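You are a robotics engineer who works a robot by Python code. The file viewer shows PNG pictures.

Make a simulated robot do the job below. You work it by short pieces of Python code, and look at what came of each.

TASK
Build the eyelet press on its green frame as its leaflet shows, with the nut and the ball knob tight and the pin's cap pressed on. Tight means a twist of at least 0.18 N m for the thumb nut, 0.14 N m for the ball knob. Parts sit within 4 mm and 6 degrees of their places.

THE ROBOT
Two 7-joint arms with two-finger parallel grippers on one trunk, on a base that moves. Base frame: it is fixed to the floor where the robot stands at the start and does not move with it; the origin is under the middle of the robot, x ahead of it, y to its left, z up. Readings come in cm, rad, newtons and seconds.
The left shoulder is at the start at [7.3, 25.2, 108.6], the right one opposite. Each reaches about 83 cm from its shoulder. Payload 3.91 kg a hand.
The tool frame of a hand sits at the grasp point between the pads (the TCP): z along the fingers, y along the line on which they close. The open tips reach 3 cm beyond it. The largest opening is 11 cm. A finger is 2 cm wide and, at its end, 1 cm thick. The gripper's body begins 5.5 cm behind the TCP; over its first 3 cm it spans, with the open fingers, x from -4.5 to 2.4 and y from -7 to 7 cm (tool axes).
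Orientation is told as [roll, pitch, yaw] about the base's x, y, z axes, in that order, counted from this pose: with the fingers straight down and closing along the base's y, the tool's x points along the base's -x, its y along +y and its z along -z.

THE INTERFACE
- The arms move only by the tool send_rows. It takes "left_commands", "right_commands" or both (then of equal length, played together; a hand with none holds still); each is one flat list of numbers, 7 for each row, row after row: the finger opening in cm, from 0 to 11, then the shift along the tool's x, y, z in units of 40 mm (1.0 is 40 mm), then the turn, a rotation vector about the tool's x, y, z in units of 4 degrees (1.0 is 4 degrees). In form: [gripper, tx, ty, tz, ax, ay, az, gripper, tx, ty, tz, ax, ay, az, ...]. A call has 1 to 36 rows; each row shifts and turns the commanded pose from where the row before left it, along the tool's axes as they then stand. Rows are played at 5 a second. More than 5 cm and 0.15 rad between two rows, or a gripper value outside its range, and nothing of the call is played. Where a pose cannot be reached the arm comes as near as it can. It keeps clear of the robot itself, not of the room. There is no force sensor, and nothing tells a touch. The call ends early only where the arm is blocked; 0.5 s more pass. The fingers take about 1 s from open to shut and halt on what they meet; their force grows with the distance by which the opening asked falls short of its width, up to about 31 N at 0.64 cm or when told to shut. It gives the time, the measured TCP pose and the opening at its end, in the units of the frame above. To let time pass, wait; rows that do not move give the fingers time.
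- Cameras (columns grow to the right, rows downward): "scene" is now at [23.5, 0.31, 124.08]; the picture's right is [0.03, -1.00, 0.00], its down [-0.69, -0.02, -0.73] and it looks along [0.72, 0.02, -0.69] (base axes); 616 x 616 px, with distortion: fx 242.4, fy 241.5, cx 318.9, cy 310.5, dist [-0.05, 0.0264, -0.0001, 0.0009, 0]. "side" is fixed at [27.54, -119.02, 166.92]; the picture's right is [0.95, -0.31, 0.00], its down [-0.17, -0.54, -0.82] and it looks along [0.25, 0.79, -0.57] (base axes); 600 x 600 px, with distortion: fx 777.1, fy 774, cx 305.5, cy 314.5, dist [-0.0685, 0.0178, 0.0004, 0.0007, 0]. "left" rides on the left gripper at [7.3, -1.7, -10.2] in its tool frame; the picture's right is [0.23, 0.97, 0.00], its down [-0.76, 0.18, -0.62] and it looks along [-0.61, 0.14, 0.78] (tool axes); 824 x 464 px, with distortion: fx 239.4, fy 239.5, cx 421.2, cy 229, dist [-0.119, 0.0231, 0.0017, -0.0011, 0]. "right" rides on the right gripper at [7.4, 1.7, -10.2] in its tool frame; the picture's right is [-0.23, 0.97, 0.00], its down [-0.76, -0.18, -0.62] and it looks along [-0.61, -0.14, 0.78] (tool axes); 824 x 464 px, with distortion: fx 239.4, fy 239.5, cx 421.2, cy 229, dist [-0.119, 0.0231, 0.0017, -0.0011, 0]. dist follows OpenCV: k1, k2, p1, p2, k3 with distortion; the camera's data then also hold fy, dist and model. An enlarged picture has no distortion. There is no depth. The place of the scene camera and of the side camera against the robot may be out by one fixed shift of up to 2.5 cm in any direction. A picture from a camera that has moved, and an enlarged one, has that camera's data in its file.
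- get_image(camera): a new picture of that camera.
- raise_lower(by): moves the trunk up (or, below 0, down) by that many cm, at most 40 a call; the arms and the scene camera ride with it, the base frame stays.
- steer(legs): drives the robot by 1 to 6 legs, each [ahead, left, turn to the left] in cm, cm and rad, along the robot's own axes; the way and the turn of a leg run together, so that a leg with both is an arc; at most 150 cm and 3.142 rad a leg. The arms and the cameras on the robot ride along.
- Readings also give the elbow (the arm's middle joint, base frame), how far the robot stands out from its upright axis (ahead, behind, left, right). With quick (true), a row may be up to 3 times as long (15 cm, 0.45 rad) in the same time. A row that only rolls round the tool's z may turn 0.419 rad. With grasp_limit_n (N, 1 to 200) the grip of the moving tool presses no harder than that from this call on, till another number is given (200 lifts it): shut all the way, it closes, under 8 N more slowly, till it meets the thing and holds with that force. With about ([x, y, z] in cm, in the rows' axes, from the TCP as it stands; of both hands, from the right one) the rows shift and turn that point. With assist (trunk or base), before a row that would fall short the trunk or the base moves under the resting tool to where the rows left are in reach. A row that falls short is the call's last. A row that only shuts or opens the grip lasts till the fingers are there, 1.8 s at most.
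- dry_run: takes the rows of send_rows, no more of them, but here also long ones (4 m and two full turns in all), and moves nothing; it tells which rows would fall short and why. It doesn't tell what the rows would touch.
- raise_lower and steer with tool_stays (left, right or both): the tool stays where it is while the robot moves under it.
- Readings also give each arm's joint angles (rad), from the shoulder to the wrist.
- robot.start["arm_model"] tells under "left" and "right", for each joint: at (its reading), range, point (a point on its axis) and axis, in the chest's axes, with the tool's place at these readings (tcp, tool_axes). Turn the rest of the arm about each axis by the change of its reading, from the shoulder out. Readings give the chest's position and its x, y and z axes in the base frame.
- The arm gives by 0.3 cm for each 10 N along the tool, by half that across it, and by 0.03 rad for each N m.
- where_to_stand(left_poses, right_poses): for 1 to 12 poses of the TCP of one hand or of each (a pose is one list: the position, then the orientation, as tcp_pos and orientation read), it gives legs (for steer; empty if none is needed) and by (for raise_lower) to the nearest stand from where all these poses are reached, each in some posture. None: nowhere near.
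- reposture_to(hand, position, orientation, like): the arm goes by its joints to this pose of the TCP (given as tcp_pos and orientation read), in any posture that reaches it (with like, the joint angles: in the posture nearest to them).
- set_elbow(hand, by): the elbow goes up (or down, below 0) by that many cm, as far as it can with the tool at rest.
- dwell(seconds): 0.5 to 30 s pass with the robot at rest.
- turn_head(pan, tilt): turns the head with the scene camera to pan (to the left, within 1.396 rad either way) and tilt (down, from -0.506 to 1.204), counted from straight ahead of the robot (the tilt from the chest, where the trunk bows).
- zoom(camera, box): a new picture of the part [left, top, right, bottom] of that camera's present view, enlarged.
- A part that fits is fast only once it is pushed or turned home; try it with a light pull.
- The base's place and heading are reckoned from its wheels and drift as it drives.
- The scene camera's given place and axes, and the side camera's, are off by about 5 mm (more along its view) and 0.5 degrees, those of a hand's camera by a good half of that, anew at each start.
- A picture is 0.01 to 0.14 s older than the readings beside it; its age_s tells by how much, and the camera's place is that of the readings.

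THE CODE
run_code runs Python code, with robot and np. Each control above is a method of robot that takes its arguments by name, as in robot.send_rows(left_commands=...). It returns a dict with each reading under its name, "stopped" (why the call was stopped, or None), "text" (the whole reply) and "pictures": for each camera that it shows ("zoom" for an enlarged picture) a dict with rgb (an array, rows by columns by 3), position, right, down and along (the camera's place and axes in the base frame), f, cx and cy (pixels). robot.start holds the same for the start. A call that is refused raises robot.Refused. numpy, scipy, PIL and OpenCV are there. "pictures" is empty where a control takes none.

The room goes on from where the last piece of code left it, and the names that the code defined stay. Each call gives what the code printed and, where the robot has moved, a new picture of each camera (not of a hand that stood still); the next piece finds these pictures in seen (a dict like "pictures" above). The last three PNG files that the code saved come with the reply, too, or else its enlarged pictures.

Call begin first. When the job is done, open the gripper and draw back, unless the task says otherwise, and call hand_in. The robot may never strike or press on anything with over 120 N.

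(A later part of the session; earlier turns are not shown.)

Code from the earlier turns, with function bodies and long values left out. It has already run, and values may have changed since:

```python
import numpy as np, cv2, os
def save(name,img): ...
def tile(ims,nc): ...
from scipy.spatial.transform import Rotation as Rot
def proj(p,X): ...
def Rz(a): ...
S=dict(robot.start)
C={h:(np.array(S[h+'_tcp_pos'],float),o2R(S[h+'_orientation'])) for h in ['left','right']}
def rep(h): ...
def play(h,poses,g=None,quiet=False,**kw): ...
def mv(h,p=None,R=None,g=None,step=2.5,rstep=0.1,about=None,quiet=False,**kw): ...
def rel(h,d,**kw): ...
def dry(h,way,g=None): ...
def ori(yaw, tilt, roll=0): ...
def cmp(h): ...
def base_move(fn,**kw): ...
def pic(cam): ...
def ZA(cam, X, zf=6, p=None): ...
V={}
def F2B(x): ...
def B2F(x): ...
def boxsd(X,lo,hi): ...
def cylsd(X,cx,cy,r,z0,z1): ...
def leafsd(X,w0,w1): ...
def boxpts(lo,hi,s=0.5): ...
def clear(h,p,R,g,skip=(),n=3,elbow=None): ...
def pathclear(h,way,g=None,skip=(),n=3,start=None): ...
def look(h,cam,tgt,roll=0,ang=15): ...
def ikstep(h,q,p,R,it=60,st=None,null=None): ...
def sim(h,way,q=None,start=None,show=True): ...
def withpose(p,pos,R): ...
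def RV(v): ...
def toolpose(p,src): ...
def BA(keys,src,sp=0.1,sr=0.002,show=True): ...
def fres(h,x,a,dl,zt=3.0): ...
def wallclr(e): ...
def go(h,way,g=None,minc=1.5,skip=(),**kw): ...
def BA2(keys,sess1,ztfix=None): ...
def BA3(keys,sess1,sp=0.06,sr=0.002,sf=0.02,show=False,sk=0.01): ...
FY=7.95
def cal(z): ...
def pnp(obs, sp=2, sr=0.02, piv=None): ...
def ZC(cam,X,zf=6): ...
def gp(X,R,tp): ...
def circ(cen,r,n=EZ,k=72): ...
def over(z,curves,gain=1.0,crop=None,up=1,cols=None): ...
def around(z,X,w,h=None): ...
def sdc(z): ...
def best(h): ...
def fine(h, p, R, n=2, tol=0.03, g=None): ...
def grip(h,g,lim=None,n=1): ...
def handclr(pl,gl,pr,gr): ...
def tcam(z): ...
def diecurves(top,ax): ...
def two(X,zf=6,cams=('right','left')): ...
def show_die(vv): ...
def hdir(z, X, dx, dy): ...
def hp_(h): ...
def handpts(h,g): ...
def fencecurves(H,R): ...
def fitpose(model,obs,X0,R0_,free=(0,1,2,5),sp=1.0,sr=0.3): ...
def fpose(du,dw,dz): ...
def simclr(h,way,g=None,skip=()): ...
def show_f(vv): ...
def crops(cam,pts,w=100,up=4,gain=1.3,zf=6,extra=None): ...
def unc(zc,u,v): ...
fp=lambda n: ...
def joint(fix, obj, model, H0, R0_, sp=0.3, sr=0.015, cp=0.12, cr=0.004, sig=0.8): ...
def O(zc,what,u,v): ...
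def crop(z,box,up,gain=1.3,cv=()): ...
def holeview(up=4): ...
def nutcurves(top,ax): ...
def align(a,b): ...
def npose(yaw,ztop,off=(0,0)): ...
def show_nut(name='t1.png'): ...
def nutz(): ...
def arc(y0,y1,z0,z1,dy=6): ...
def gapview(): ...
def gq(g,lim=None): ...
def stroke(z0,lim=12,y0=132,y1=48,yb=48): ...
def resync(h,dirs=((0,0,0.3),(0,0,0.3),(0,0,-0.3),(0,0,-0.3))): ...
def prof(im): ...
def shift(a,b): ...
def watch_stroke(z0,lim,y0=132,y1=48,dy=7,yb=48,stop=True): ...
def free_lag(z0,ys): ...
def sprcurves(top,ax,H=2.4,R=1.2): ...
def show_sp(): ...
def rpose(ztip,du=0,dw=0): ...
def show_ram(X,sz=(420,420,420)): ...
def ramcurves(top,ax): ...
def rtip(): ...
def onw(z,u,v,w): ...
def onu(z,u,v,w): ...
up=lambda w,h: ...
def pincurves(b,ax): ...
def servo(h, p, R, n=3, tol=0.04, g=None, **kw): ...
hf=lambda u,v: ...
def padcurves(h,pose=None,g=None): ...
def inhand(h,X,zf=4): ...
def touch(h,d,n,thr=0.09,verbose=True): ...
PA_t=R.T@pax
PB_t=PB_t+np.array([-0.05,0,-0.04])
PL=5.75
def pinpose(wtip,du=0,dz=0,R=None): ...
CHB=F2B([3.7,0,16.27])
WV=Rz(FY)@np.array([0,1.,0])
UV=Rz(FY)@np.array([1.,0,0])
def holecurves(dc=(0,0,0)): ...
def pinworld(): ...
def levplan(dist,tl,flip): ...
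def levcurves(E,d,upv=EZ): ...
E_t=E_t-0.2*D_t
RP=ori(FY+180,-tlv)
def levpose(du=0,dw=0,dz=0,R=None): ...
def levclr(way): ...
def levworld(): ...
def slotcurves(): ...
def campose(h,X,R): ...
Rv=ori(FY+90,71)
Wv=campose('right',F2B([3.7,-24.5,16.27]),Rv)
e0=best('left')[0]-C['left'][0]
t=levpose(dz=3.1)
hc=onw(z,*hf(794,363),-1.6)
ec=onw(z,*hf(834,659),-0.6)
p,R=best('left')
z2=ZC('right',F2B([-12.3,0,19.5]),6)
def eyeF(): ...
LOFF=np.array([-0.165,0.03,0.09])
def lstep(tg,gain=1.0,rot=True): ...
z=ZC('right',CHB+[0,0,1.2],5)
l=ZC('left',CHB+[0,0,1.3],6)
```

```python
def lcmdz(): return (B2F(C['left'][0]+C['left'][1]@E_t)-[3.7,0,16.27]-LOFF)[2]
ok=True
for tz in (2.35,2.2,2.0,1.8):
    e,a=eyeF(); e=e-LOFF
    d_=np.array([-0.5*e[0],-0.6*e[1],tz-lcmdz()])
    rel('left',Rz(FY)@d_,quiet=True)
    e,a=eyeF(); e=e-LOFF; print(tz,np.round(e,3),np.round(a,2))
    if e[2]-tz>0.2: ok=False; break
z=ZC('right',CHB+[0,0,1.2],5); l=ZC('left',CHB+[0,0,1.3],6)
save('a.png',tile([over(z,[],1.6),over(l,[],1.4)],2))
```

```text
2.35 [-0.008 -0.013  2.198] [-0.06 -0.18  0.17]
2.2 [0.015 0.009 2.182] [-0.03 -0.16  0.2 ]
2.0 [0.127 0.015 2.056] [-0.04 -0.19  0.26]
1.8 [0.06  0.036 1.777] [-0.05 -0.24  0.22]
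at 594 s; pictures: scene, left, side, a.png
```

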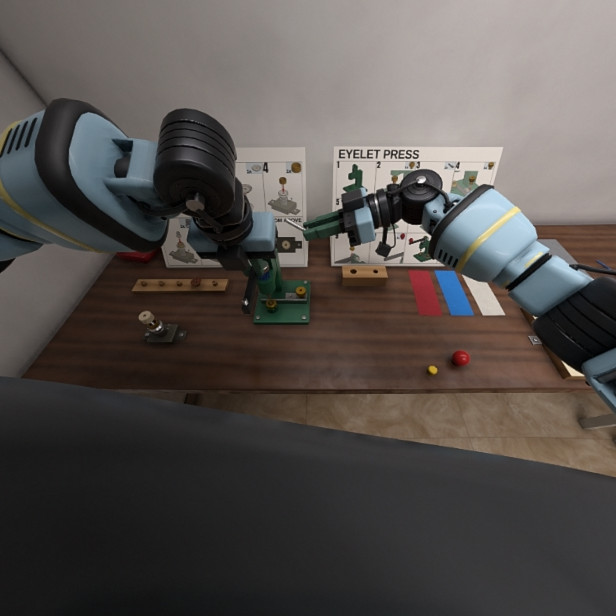

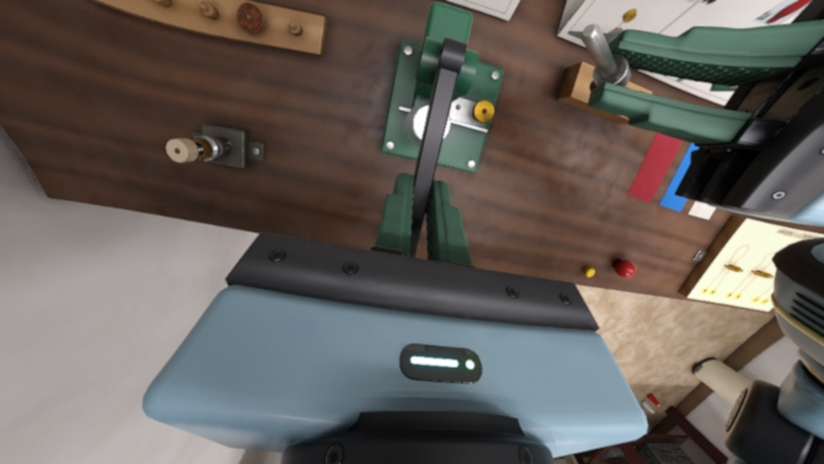

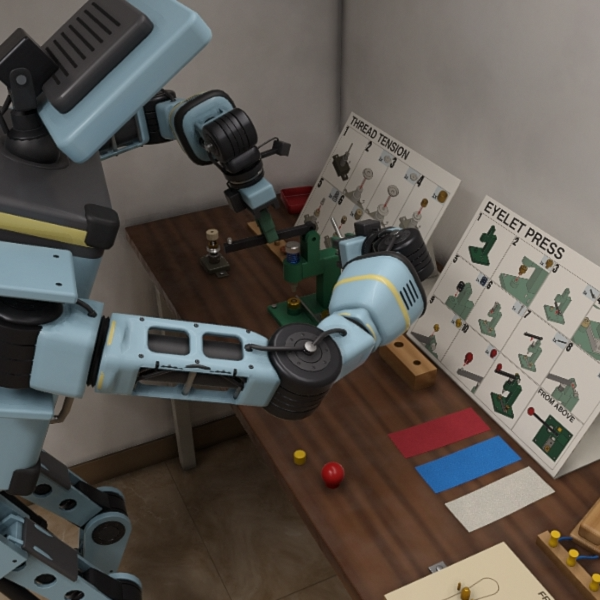

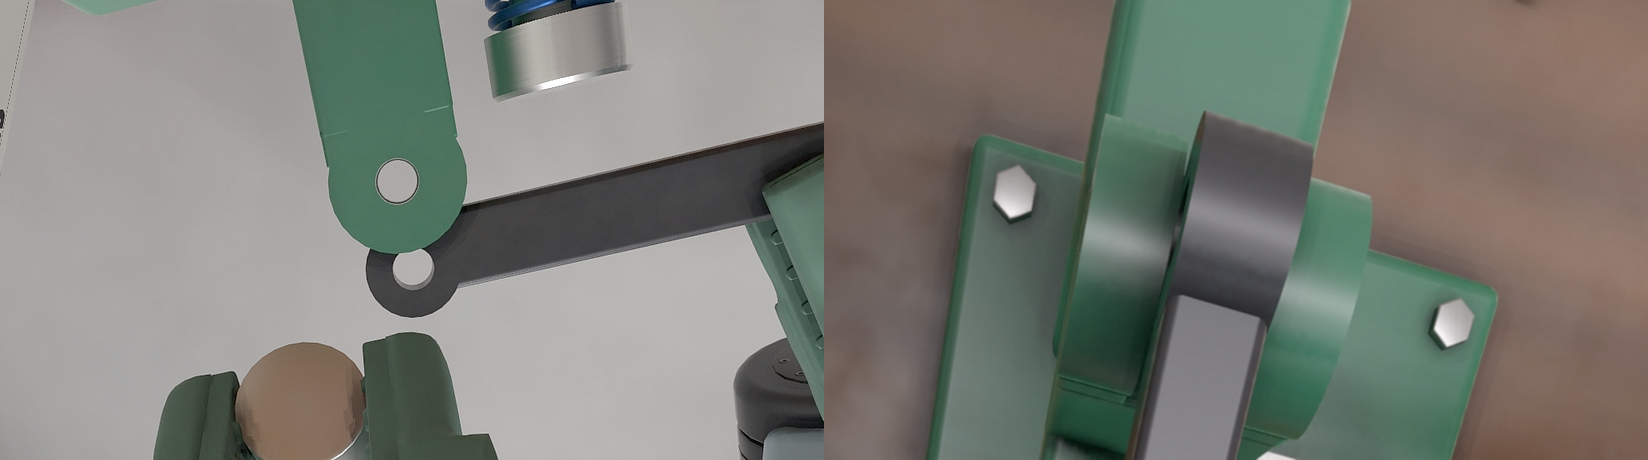

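```python
for tz in (1.3,0.8,0.45,0.2):
    e,a=eyeF(); e=e-LOFF
    d_=np.array([-0.5*e[0],-0.4*e[1],tz-lcmdz()])
    rel('left',Rz(FY)@d_,quiet=True)
    e,a=eyeF(); e=e-LOFF; print(tz,np.round(e,3),np.round(a,2))
    if e[2]-tz>0.25: break
def holeview(name='a.png'):
    z=ZC('right',CHB-1.2*UV-1.6*WV,6); 
    c1=crop(z,around(z,CHB-1.6*WV,110),7,1.3)
    save(name,tile([over(z,[],1.4),c1],2)); return z
z=holeview(); V['r10']=z
```

```text
1.3 [-0.081  0.042  1.18 ] [-0.02 -0.22  0.15]
0.8 [-0.021  0.071  0.588] [-0.06 -0.17  0.24]
0.45 [ 0.013 -0.077  0.359] [-0.03 -0.23  0.27]
0.2 [0.105 0.091 0.122] [-0.02 -0.19  0.2 ]
at 596 s; pictures: scene, left, side, a.png
```

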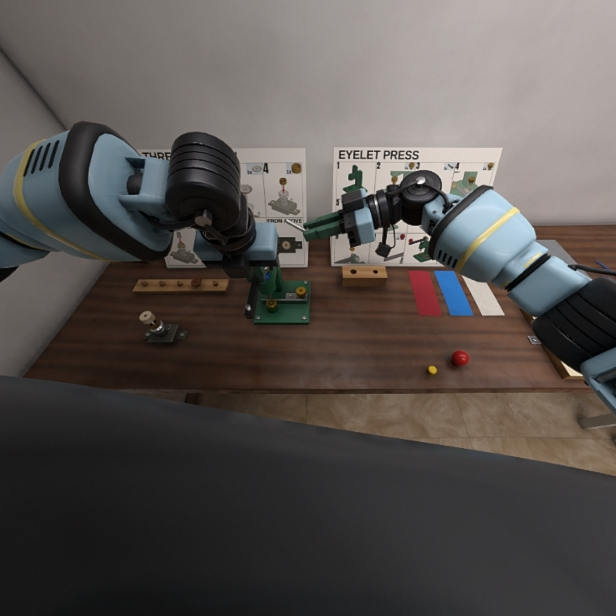

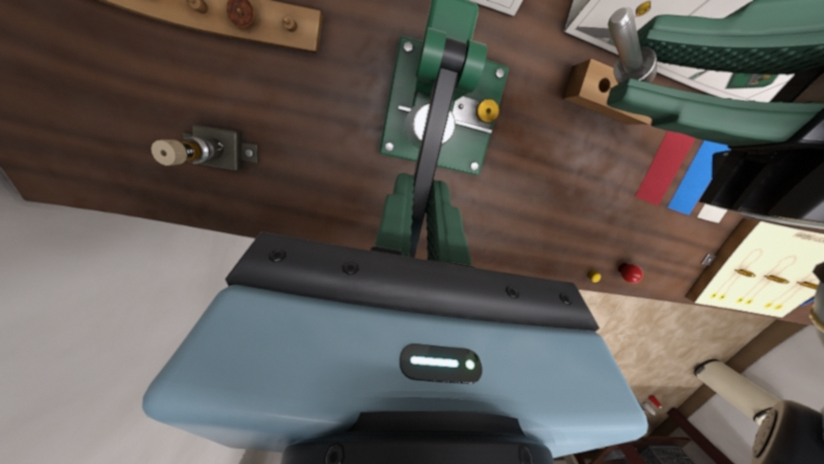

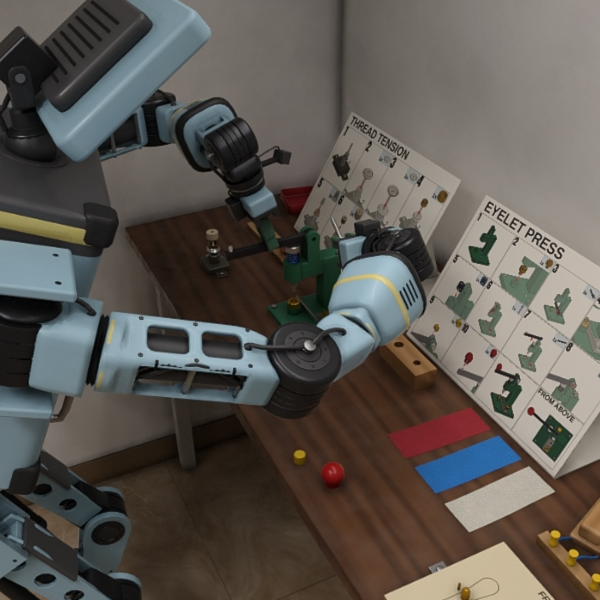

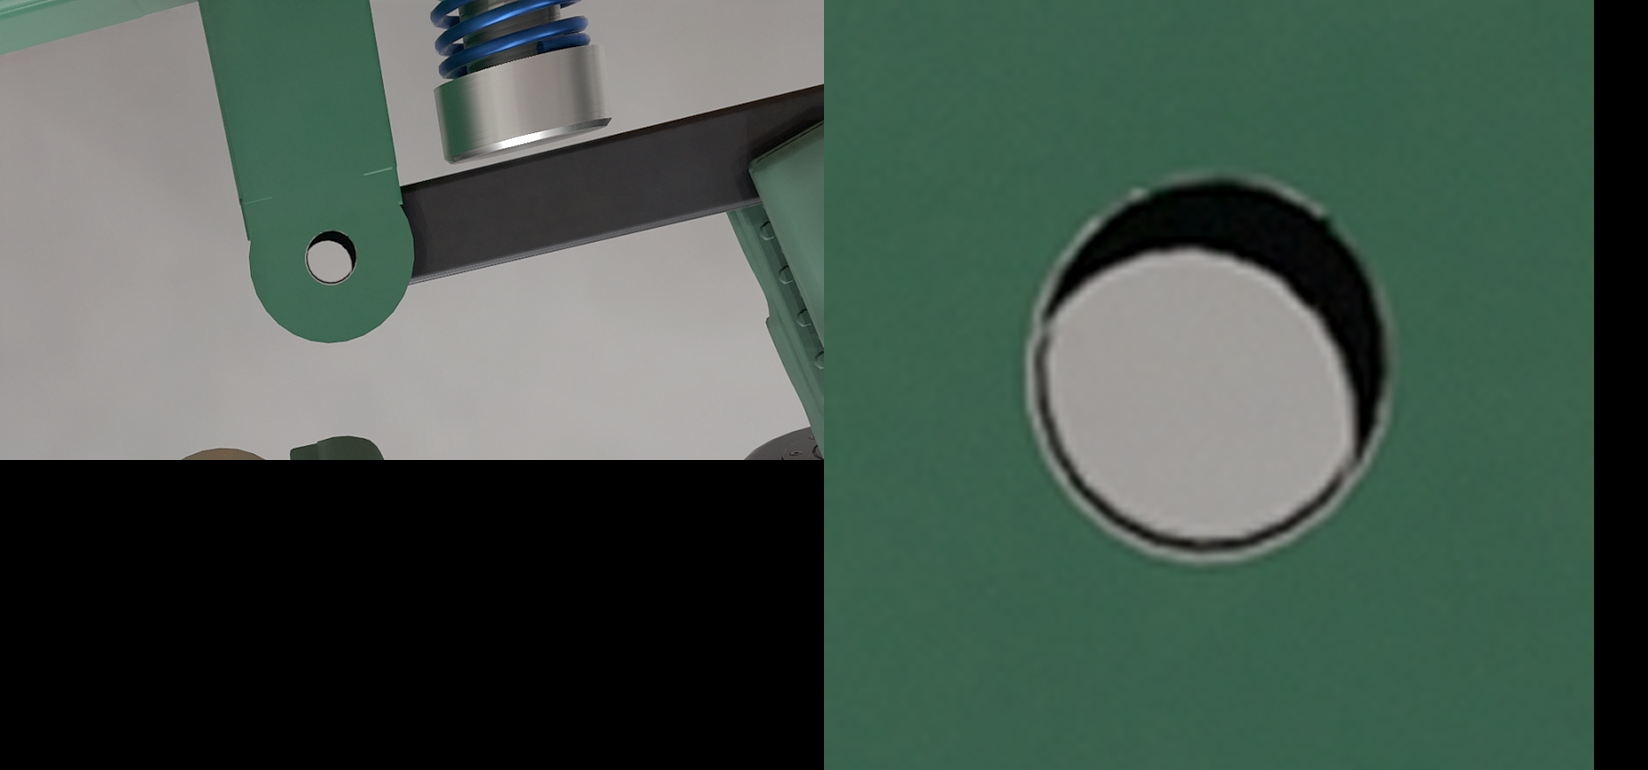

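```python
from scipy import ndimage as ndi
def aperture(z):
    u0,v0=proj(z,F2B([3.662,-1.6,16.211])); im=z['rgb'].astype(float)
    x0,y0=int(u0-40),int(v0-40); sub=cv2.resize(im[y0:y0+80,x0:x0+80],None,fx=5,fy=5,interpolation=cv2.INTER_CUBIC)
    green=(sub[...,1]-sub[...,0])>14
    lab,n=ndi.label(~green); m=lab==lab[200,200]; m=ndi.binary_fill_holes(m)
    br=ndi.binary_opening(m&(sub[...,0]>0.62*sub[200,200,0]),iterations=6); lab,n=ndi.label(br); br=lab==lab[200,200]
    f=lambda mm:onw(z,(ndi.center_of_mass(mm)[1]+0.5)/5-0.5+x0,(ndi.center_of_mass(mm)[0]+0.5)/5-0.5+y0,-1.6)
    off=2*(f(br)-f(m)); print('eye offset (u,z)',np.round(off[[0,2]],3),'open share',round(br.sum()/m.sum(),3)); return off
off=aperture(V['r10'])
e,a=eyeF(); e=e-LOFF
rel('left',Rz(FY)@np.array([-0.09,-0.06,-0.13]),quiet=True); e,a=eyeF(); print(e-LOFF,a)
z=holeview(); aperture(z)
```

```text
eye offset (u,z) [0.079 0.099] open share 0.633
[-0.047  0.034  0.026] [-0.039 -0.17   0.154]
eye offset (u,z) [-0.    -0.023] open share 0.855
at 597 s; pictures: scene, side, a.png
```

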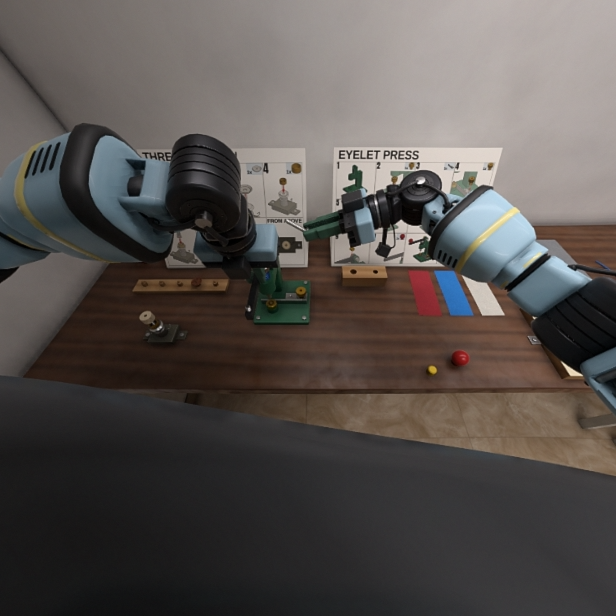

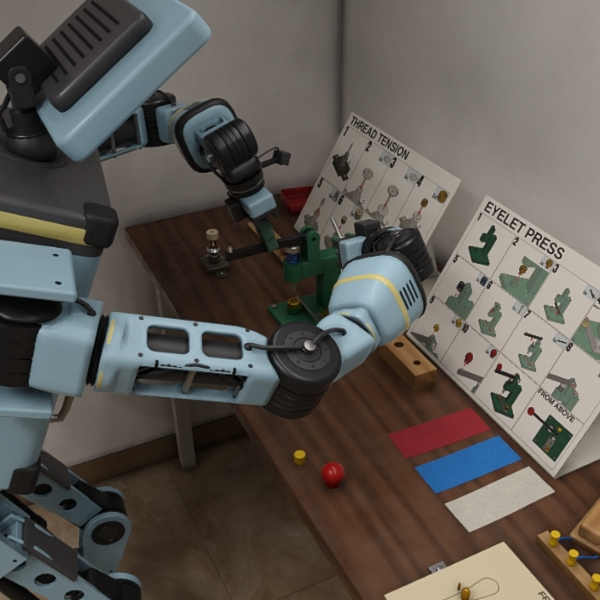

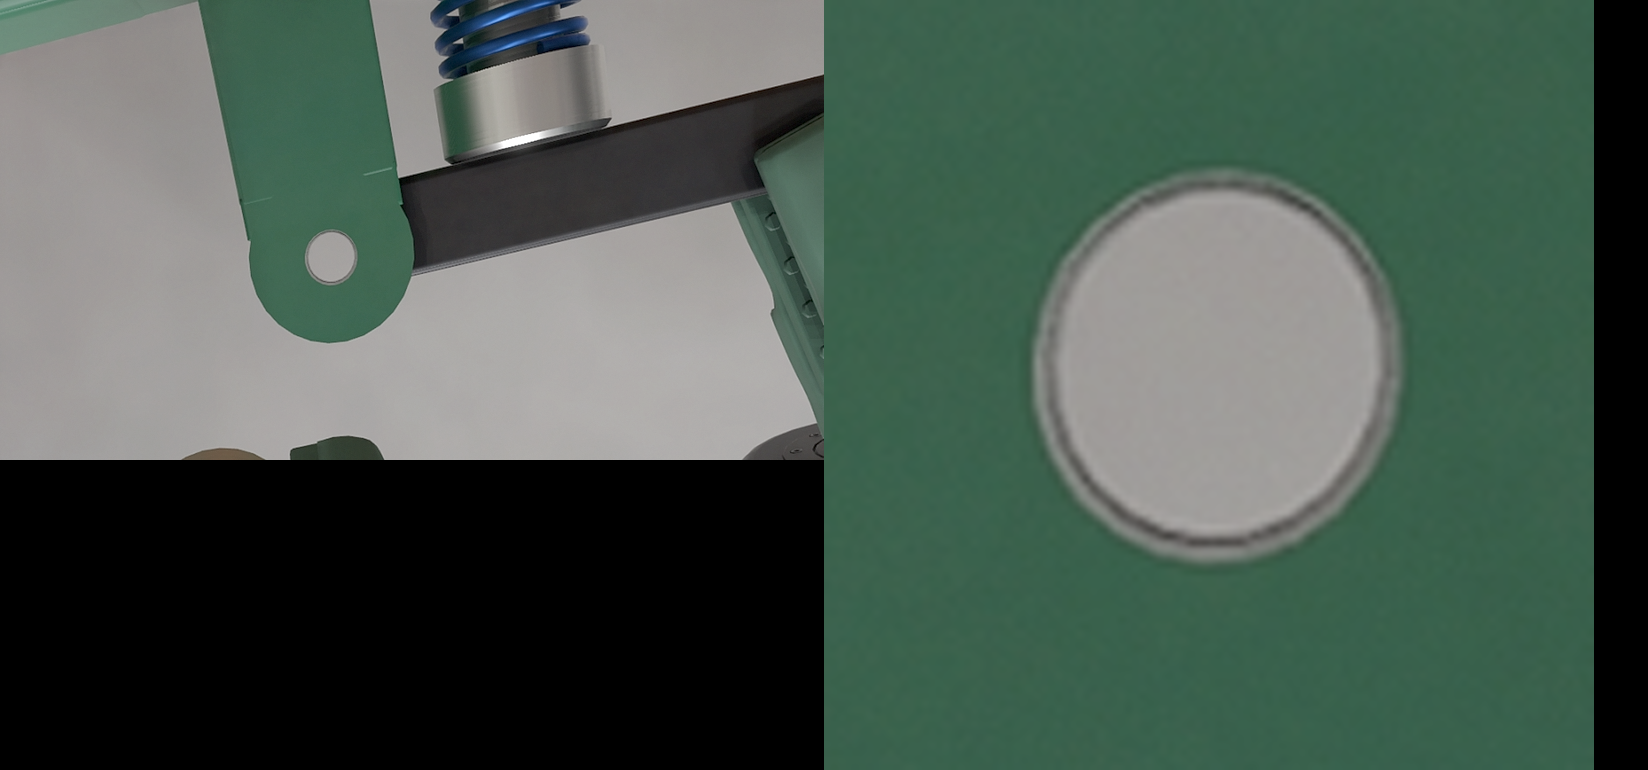

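```python
V['lref']=ZC('left',CHB-1.5*WV,4); LREF=best('left')
way=[(C['right'][0]-3*WV,C['right'][1]),pinpose(-6,-0.04,-0.06),pinpose(-2.7,-0.04,-0.06)]
go('right',way,step=1.5,rstep=0.08)
def tipF():
    p,R=best('right'); return B2F(p+R@(PB_t+PL*PA_t)), Rz(FY).T@(R@PA_t)
servo('right',*pinpose(-2.6,-0.04,-0.06),n=2,tol=0.05)
print(tipF(), best('left')[0]-LREF[0])
def cheek(): return [circ(F2B([3.7,w_,16.27]),r_,WV) for w_,r_ in ((-1.6,0.42),(-1.6,1.36))]
def pinviews():
    l=ZC('left',CHB-2.5*WV,4); z=ZC('right',CHB-1.6*WV,6); sc=ZC('scene',CHB-3*WV,6); s=ZC('side',CHB-2*WV,6)
    return l,z,sc,s
l,z,sc,s=pinviews(); V['pv1']=(l,z,sc,s)
cv=cheek()+pinworld()
save('a.png',over(l,cv,1.4,up=2)); save('b.png',over(z,cv,1.4,up=2))
save('c.png',tile([crop(x,around(x,CHB-2.5*WV,280),3,1.4,cv) for x in (sc,s)],2))
```

```text
clear [(4.86, 'finger', 'clevis'), (5.4, 'otherhand', "('body', 'body')"), (5.42, 'finger', 'spring')]
right tcp [66.38 -5.35 99.36] err [-0.319  0.002 -0.296] rot [-0.31  -0.044  0.198] grip 1.65 q [1.95, 0.098, -1.55, 1.127, -1.19, 1.105, 2.347] elb [49.33, -40.97, 115.35]
servo right left over [ 0.073 -0.18   0.048] [0.154 0.066 0.029]
(array([ 3.618, -2.418, 16.145]), array([ 0.001,  1.   , -0.003])) [-0.004  0.017  0.   ]
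at 601 s; pictures: scene, right, side, a.png, b.png, c.png
```

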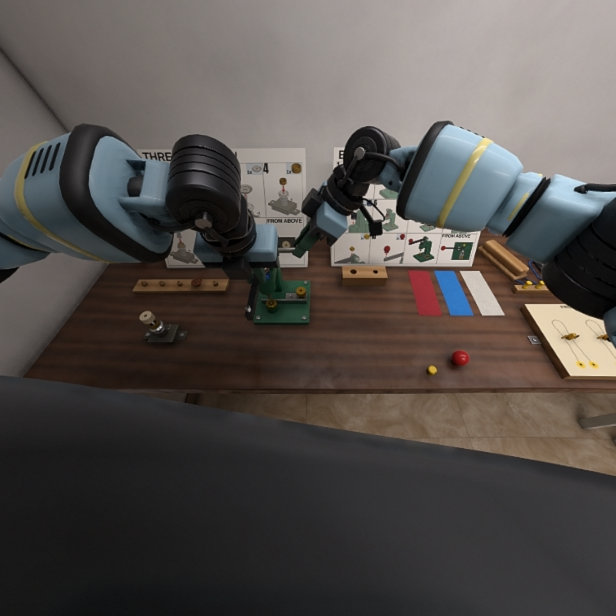

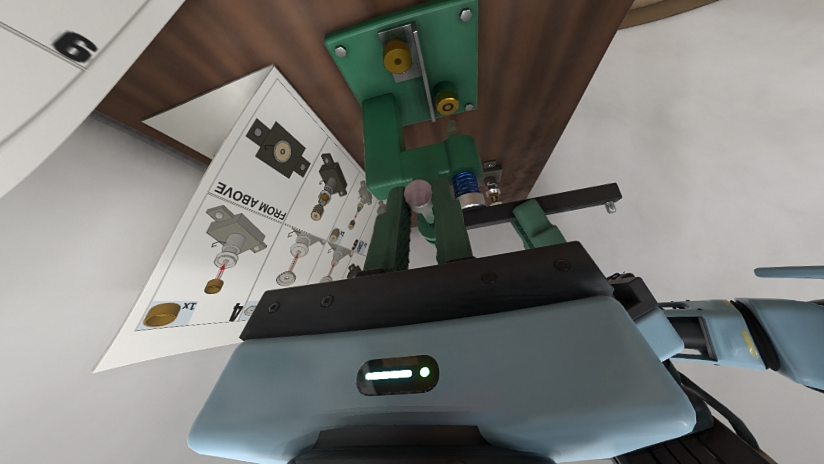

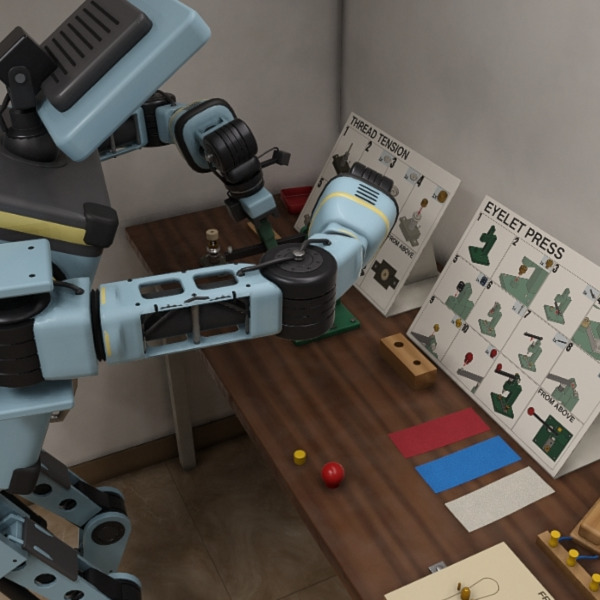

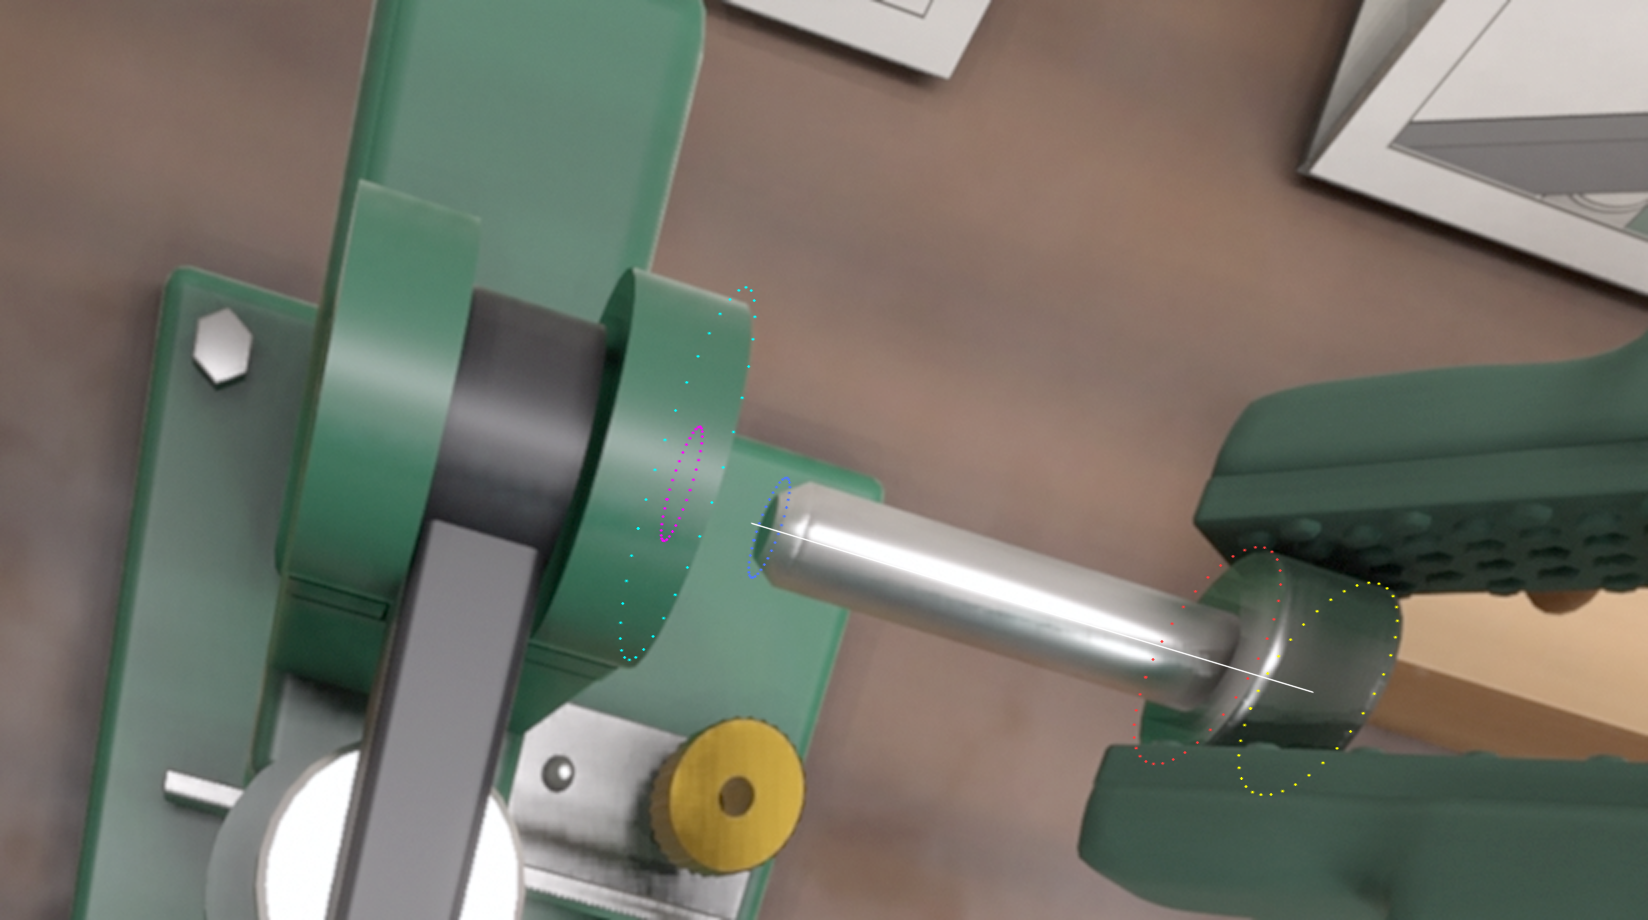

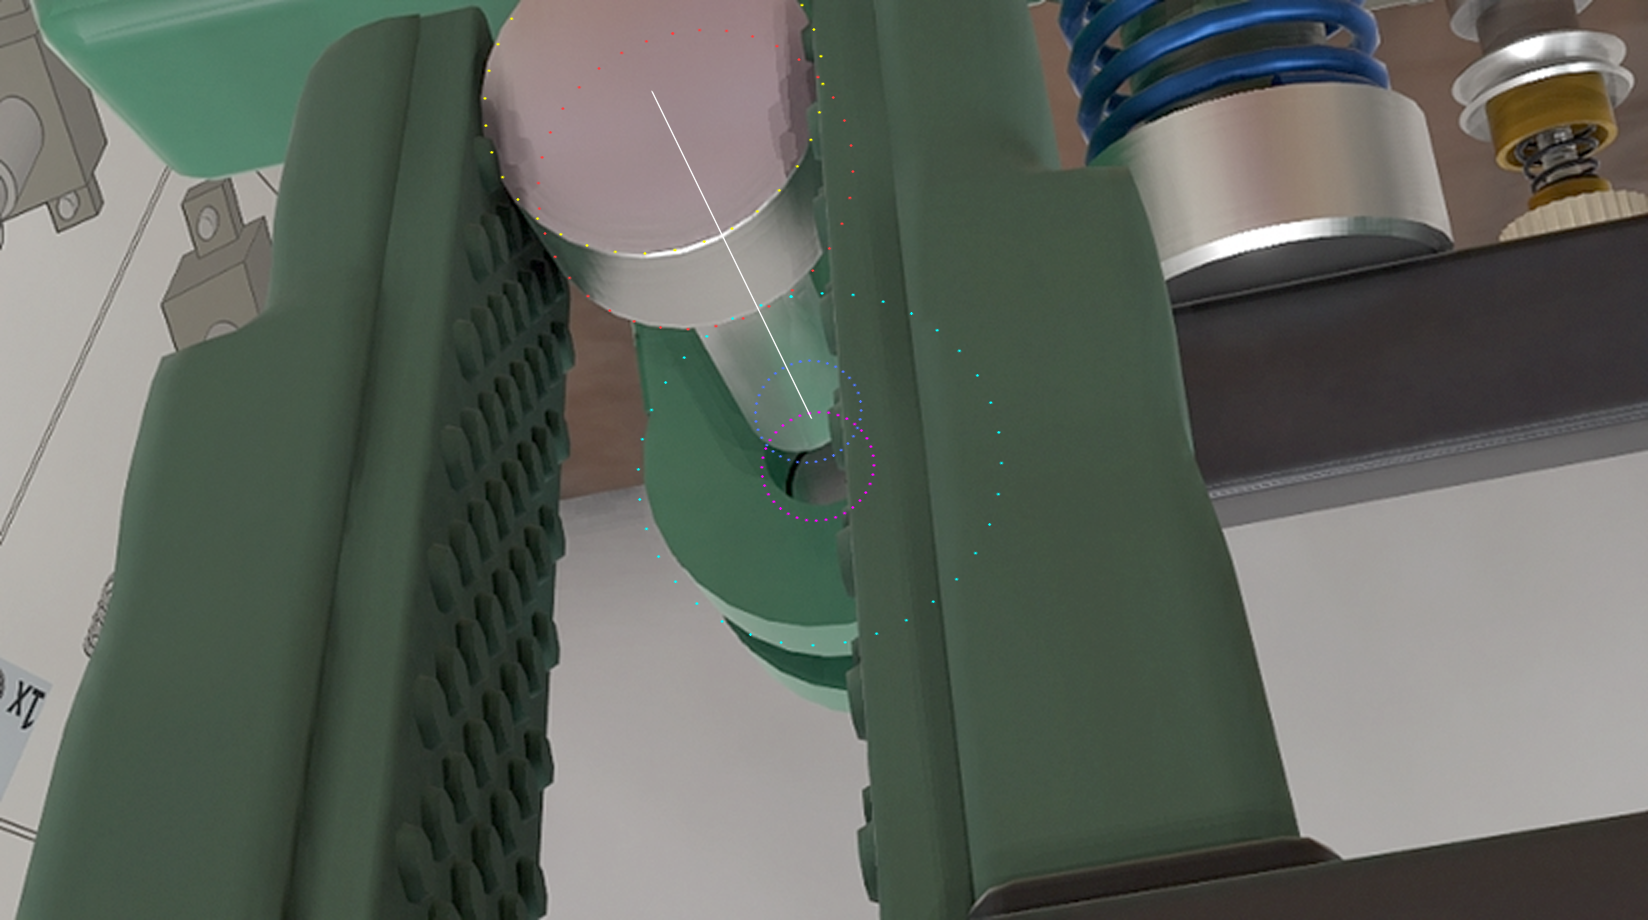

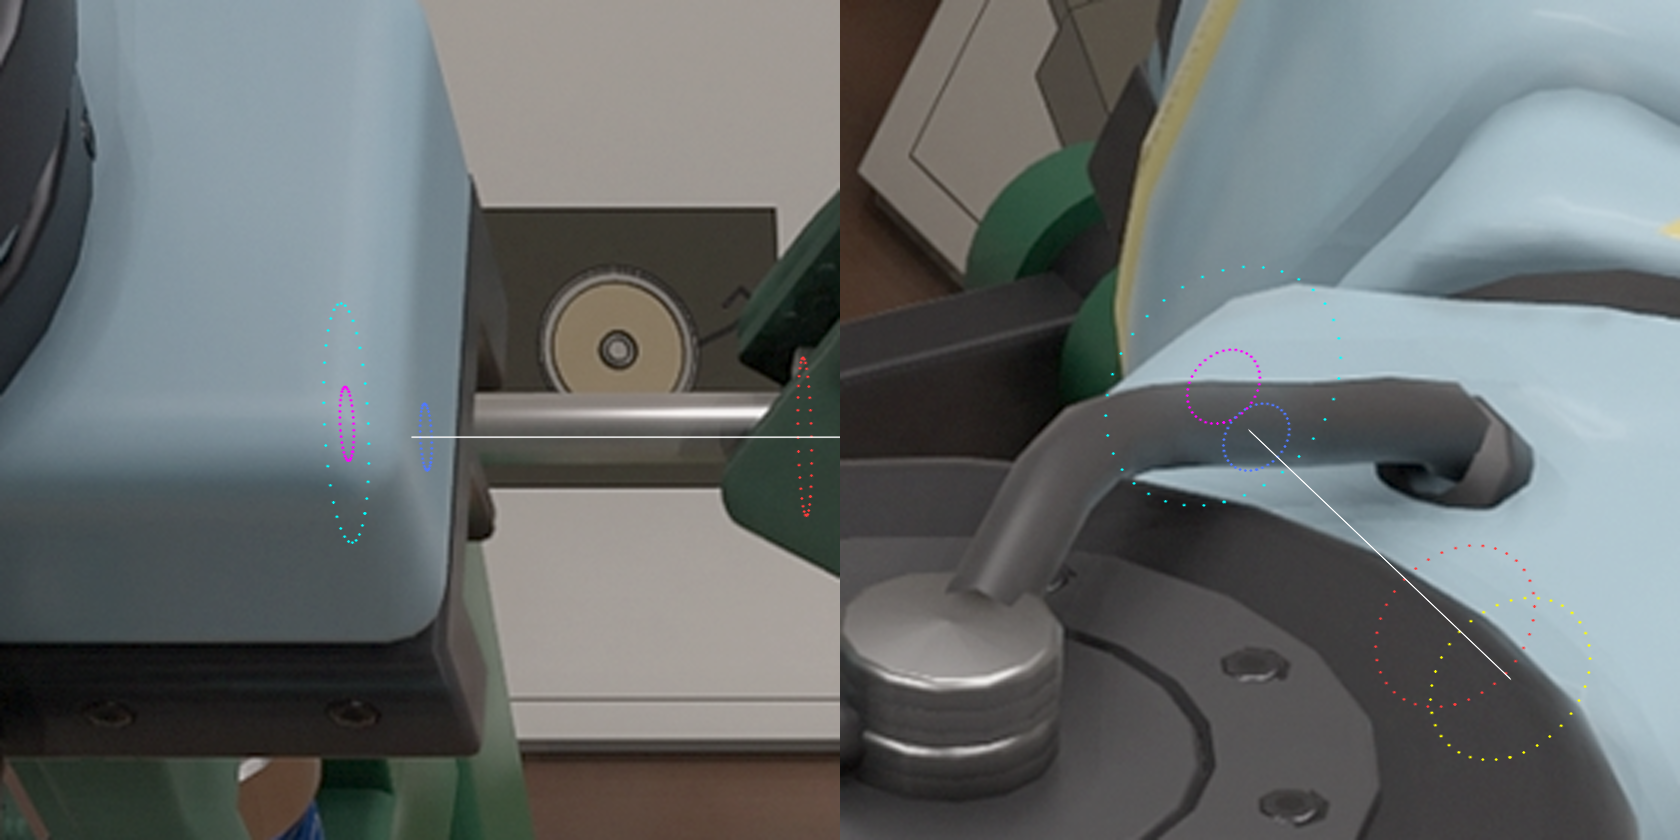

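```python
PL=5.65
HT=np.array([3.67,16.14])
def rcmd(): return B2F(C['right'][0]+C['right'][1]@(PB_t+PL*PA_t))
t0,_=tipF(); W0=rcmd()[1]-t0[1]; print('w offset',W0,t0)
def pstep(dw,gain=0.7):
    t,a=tipF()
    rel('right',Rz(FY)@np.array([gain*(HT[0]-t[0]),dw,gain*(HT[1]-t[2])]),quiet=True,step=0.25)
    t,a=tipF(); lag=rcmd()[1]-t[1]-W0
    print('tip',np.round(t,3),'ax',np.round(a,3),'lag',round(lag,2),'cmd',np.round(rcmd(),2),'left',np.round(Rz(FY).T@(best('left')[0]-LREF[0]),2),'g',S['right_grip_width']); return lag,t
for dw in (0.35,0.3,0.25,0.25,0.25):
    lag,t=pstep(dw)
    if lag>0.35: break
l,z,sc,s=pinviews(); save('a.png',tile([over(l,[],1.4),over(z,[],1.4)],2))
```

```text
w offset 0.017572811140435185 [ 3.618 -2.518 16.145]
tip [ 3.71  -2.14  16.232] ax [ 0.002  1.    -0.   ] lag -0.03 cmd [ 4.04 -2.15 16.47] left [0.   0.01 0.  ] g 1.65
tip [ 3.732 -1.927 16.206] ax [ 0.002  1.    -0.001] lag 0.06 cmd [ 4.01 -1.85 16.4 ] left [-0.    0.01  0.  ] g 1.65
tip [ 3.708 -1.693 16.151] ax [ 0.002  1.    -0.002] lag 0.08 cmd [ 3.97 -1.6  16.35] left [-0.    0.01  0.  ] g 1.65
tip [ 3.689 -1.499 16.158] ax [0.002 1.    0.   ] lag 0.13 cmd [ 3.94 -1.35 16.35] left [-0.02 -0.02  0.01] g 1.65
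tip [ 3.663 -1.168 16.175] ax [0.006 1.    0.004] lag 0.05 cmd [ 3.93 -1.1  16.33] left [ 0.    0.02 -0.  ] g 1.65
at 605 s; pictures: scene, right, side, a.png
```

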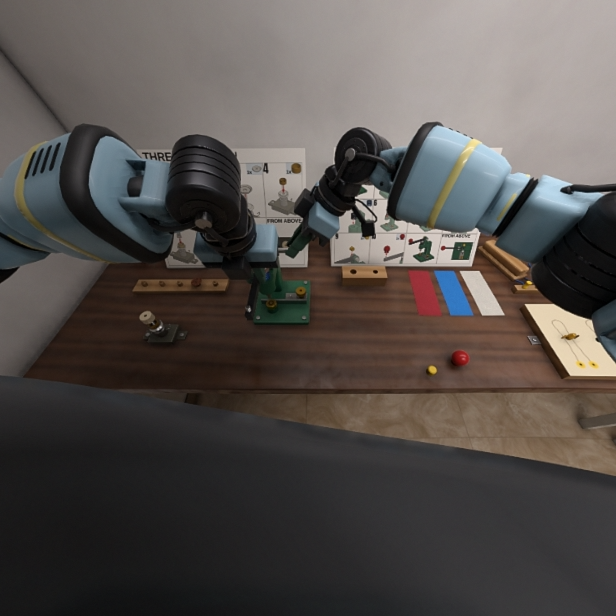

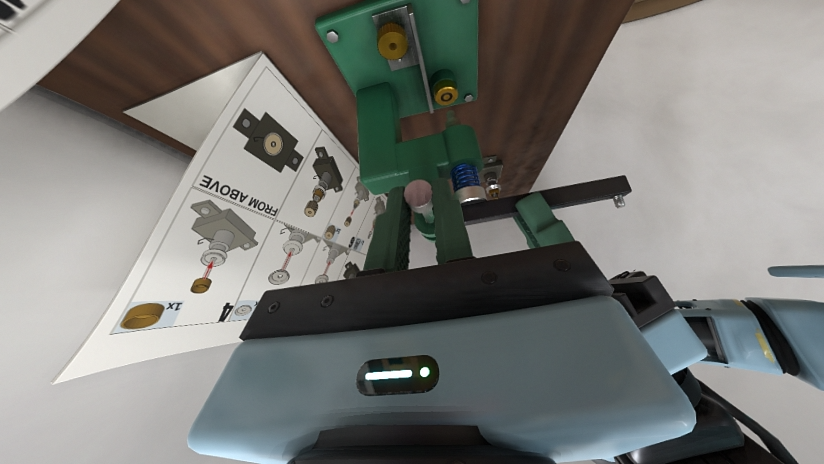

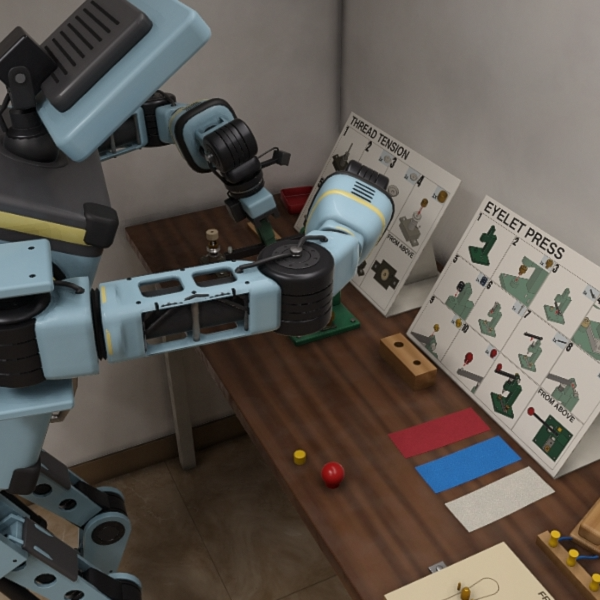

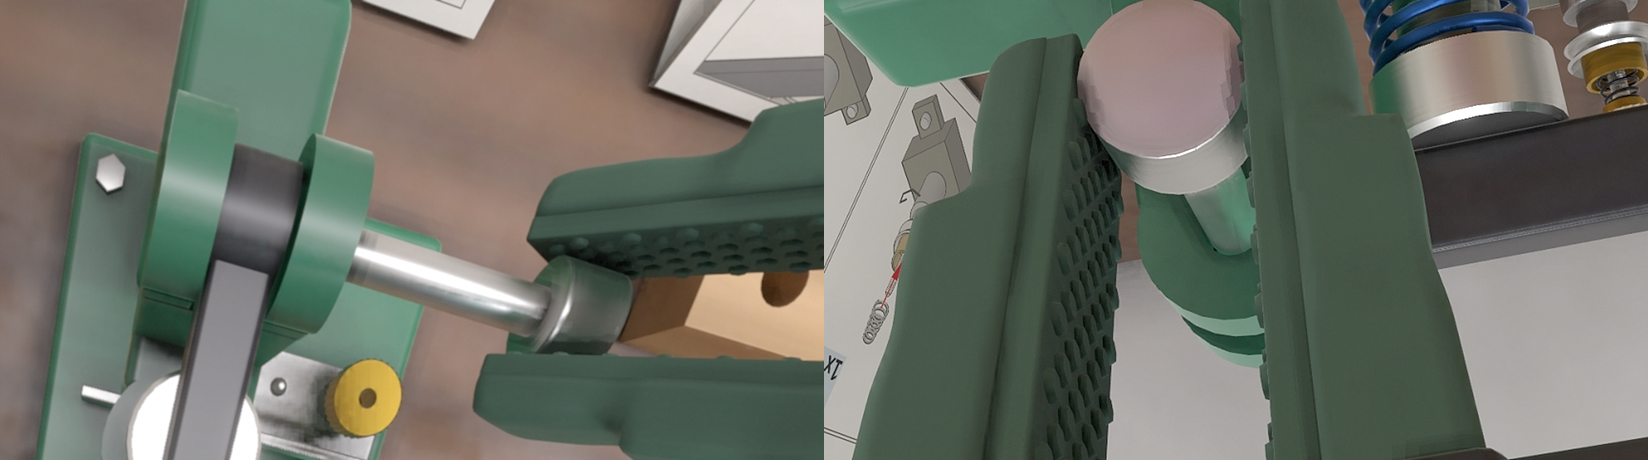

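```python
for dw in (0.3,0.3,0.3,0.4,0.4,0.3,0.3,0.3,0.3):
    lag,t=pstep(dw,gain=0.0)
    if lag>0.35 or t[1]>1.75: break
l=ZC('left',CHB-1*WV,4); z=ZC('right',CHB-1.6*WV,4); save('a.png',over(l,[],1.4,up=2)); save('b.png',over(z,[],1.4))
```

```text
tip [ 3.66  -0.952 16.228] ax [0.007 1.    0.005] lag 0.13 cmd [ 3.93 -0.8  16.33] left [ 0.   -0.01  0.  ] g 1.65
tip [ 3.628 -0.61  16.106] ax [0.007 1.    0.005] lag 0.09 cmd [ 3.93 -0.5  16.33] left [-0.   -0.01  0.  ] g 1.65
tip [ 3.648 -0.393 16.186] ax [0.007 1.    0.005] lag 0.18 cmd [ 3.93 -0.2  16.33] left [-0.01 -0.01  0.  ] g 1.65
tip [ 3.686  0.03  16.078] ax [0.006 1.    0.004] lag 0.15 cmd [ 3.93  0.2  16.33] left [ 0.01 -0.01 -0.01] g 1.65
tip [ 3.64   0.466 16.129] ax [0.005 1.    0.003] lag 0.12 cmd [ 3.93  0.6  16.33] left [ 0.01  0.02 -0.02] g 1.65
tip [ 3.671  0.69  16.16 ] ax [0.004 1.    0.003] lag 0.19 cmd [ 3.93  0.9  16.33] left [ 0.01 -0.   -0.01] g 1.65
tip [ 3.634  1.072 16.158] ax [0.001 1.    0.002] lag 0.11 cmd [ 3.93  1.2  16.33] left [0.02 0.01 0.02] g 1.65
tip [ 3.724  1.355 16.155] ax [0.004 1.    0.   ] lag 0.13 cmd [ 3.93  1.5  16.33] left [ 0.01 -0.01 -0.01] g 1.65
tip [ 3.66   1.565 16.066] ax [ 0.002  1.    -0.002] lag 0.22 cmd [ 3.93  1.8  16.33] left [0.02 0.01 0.02] g 1.65
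at 611 s; pictures: scene, right, side, a.png, b.png
```

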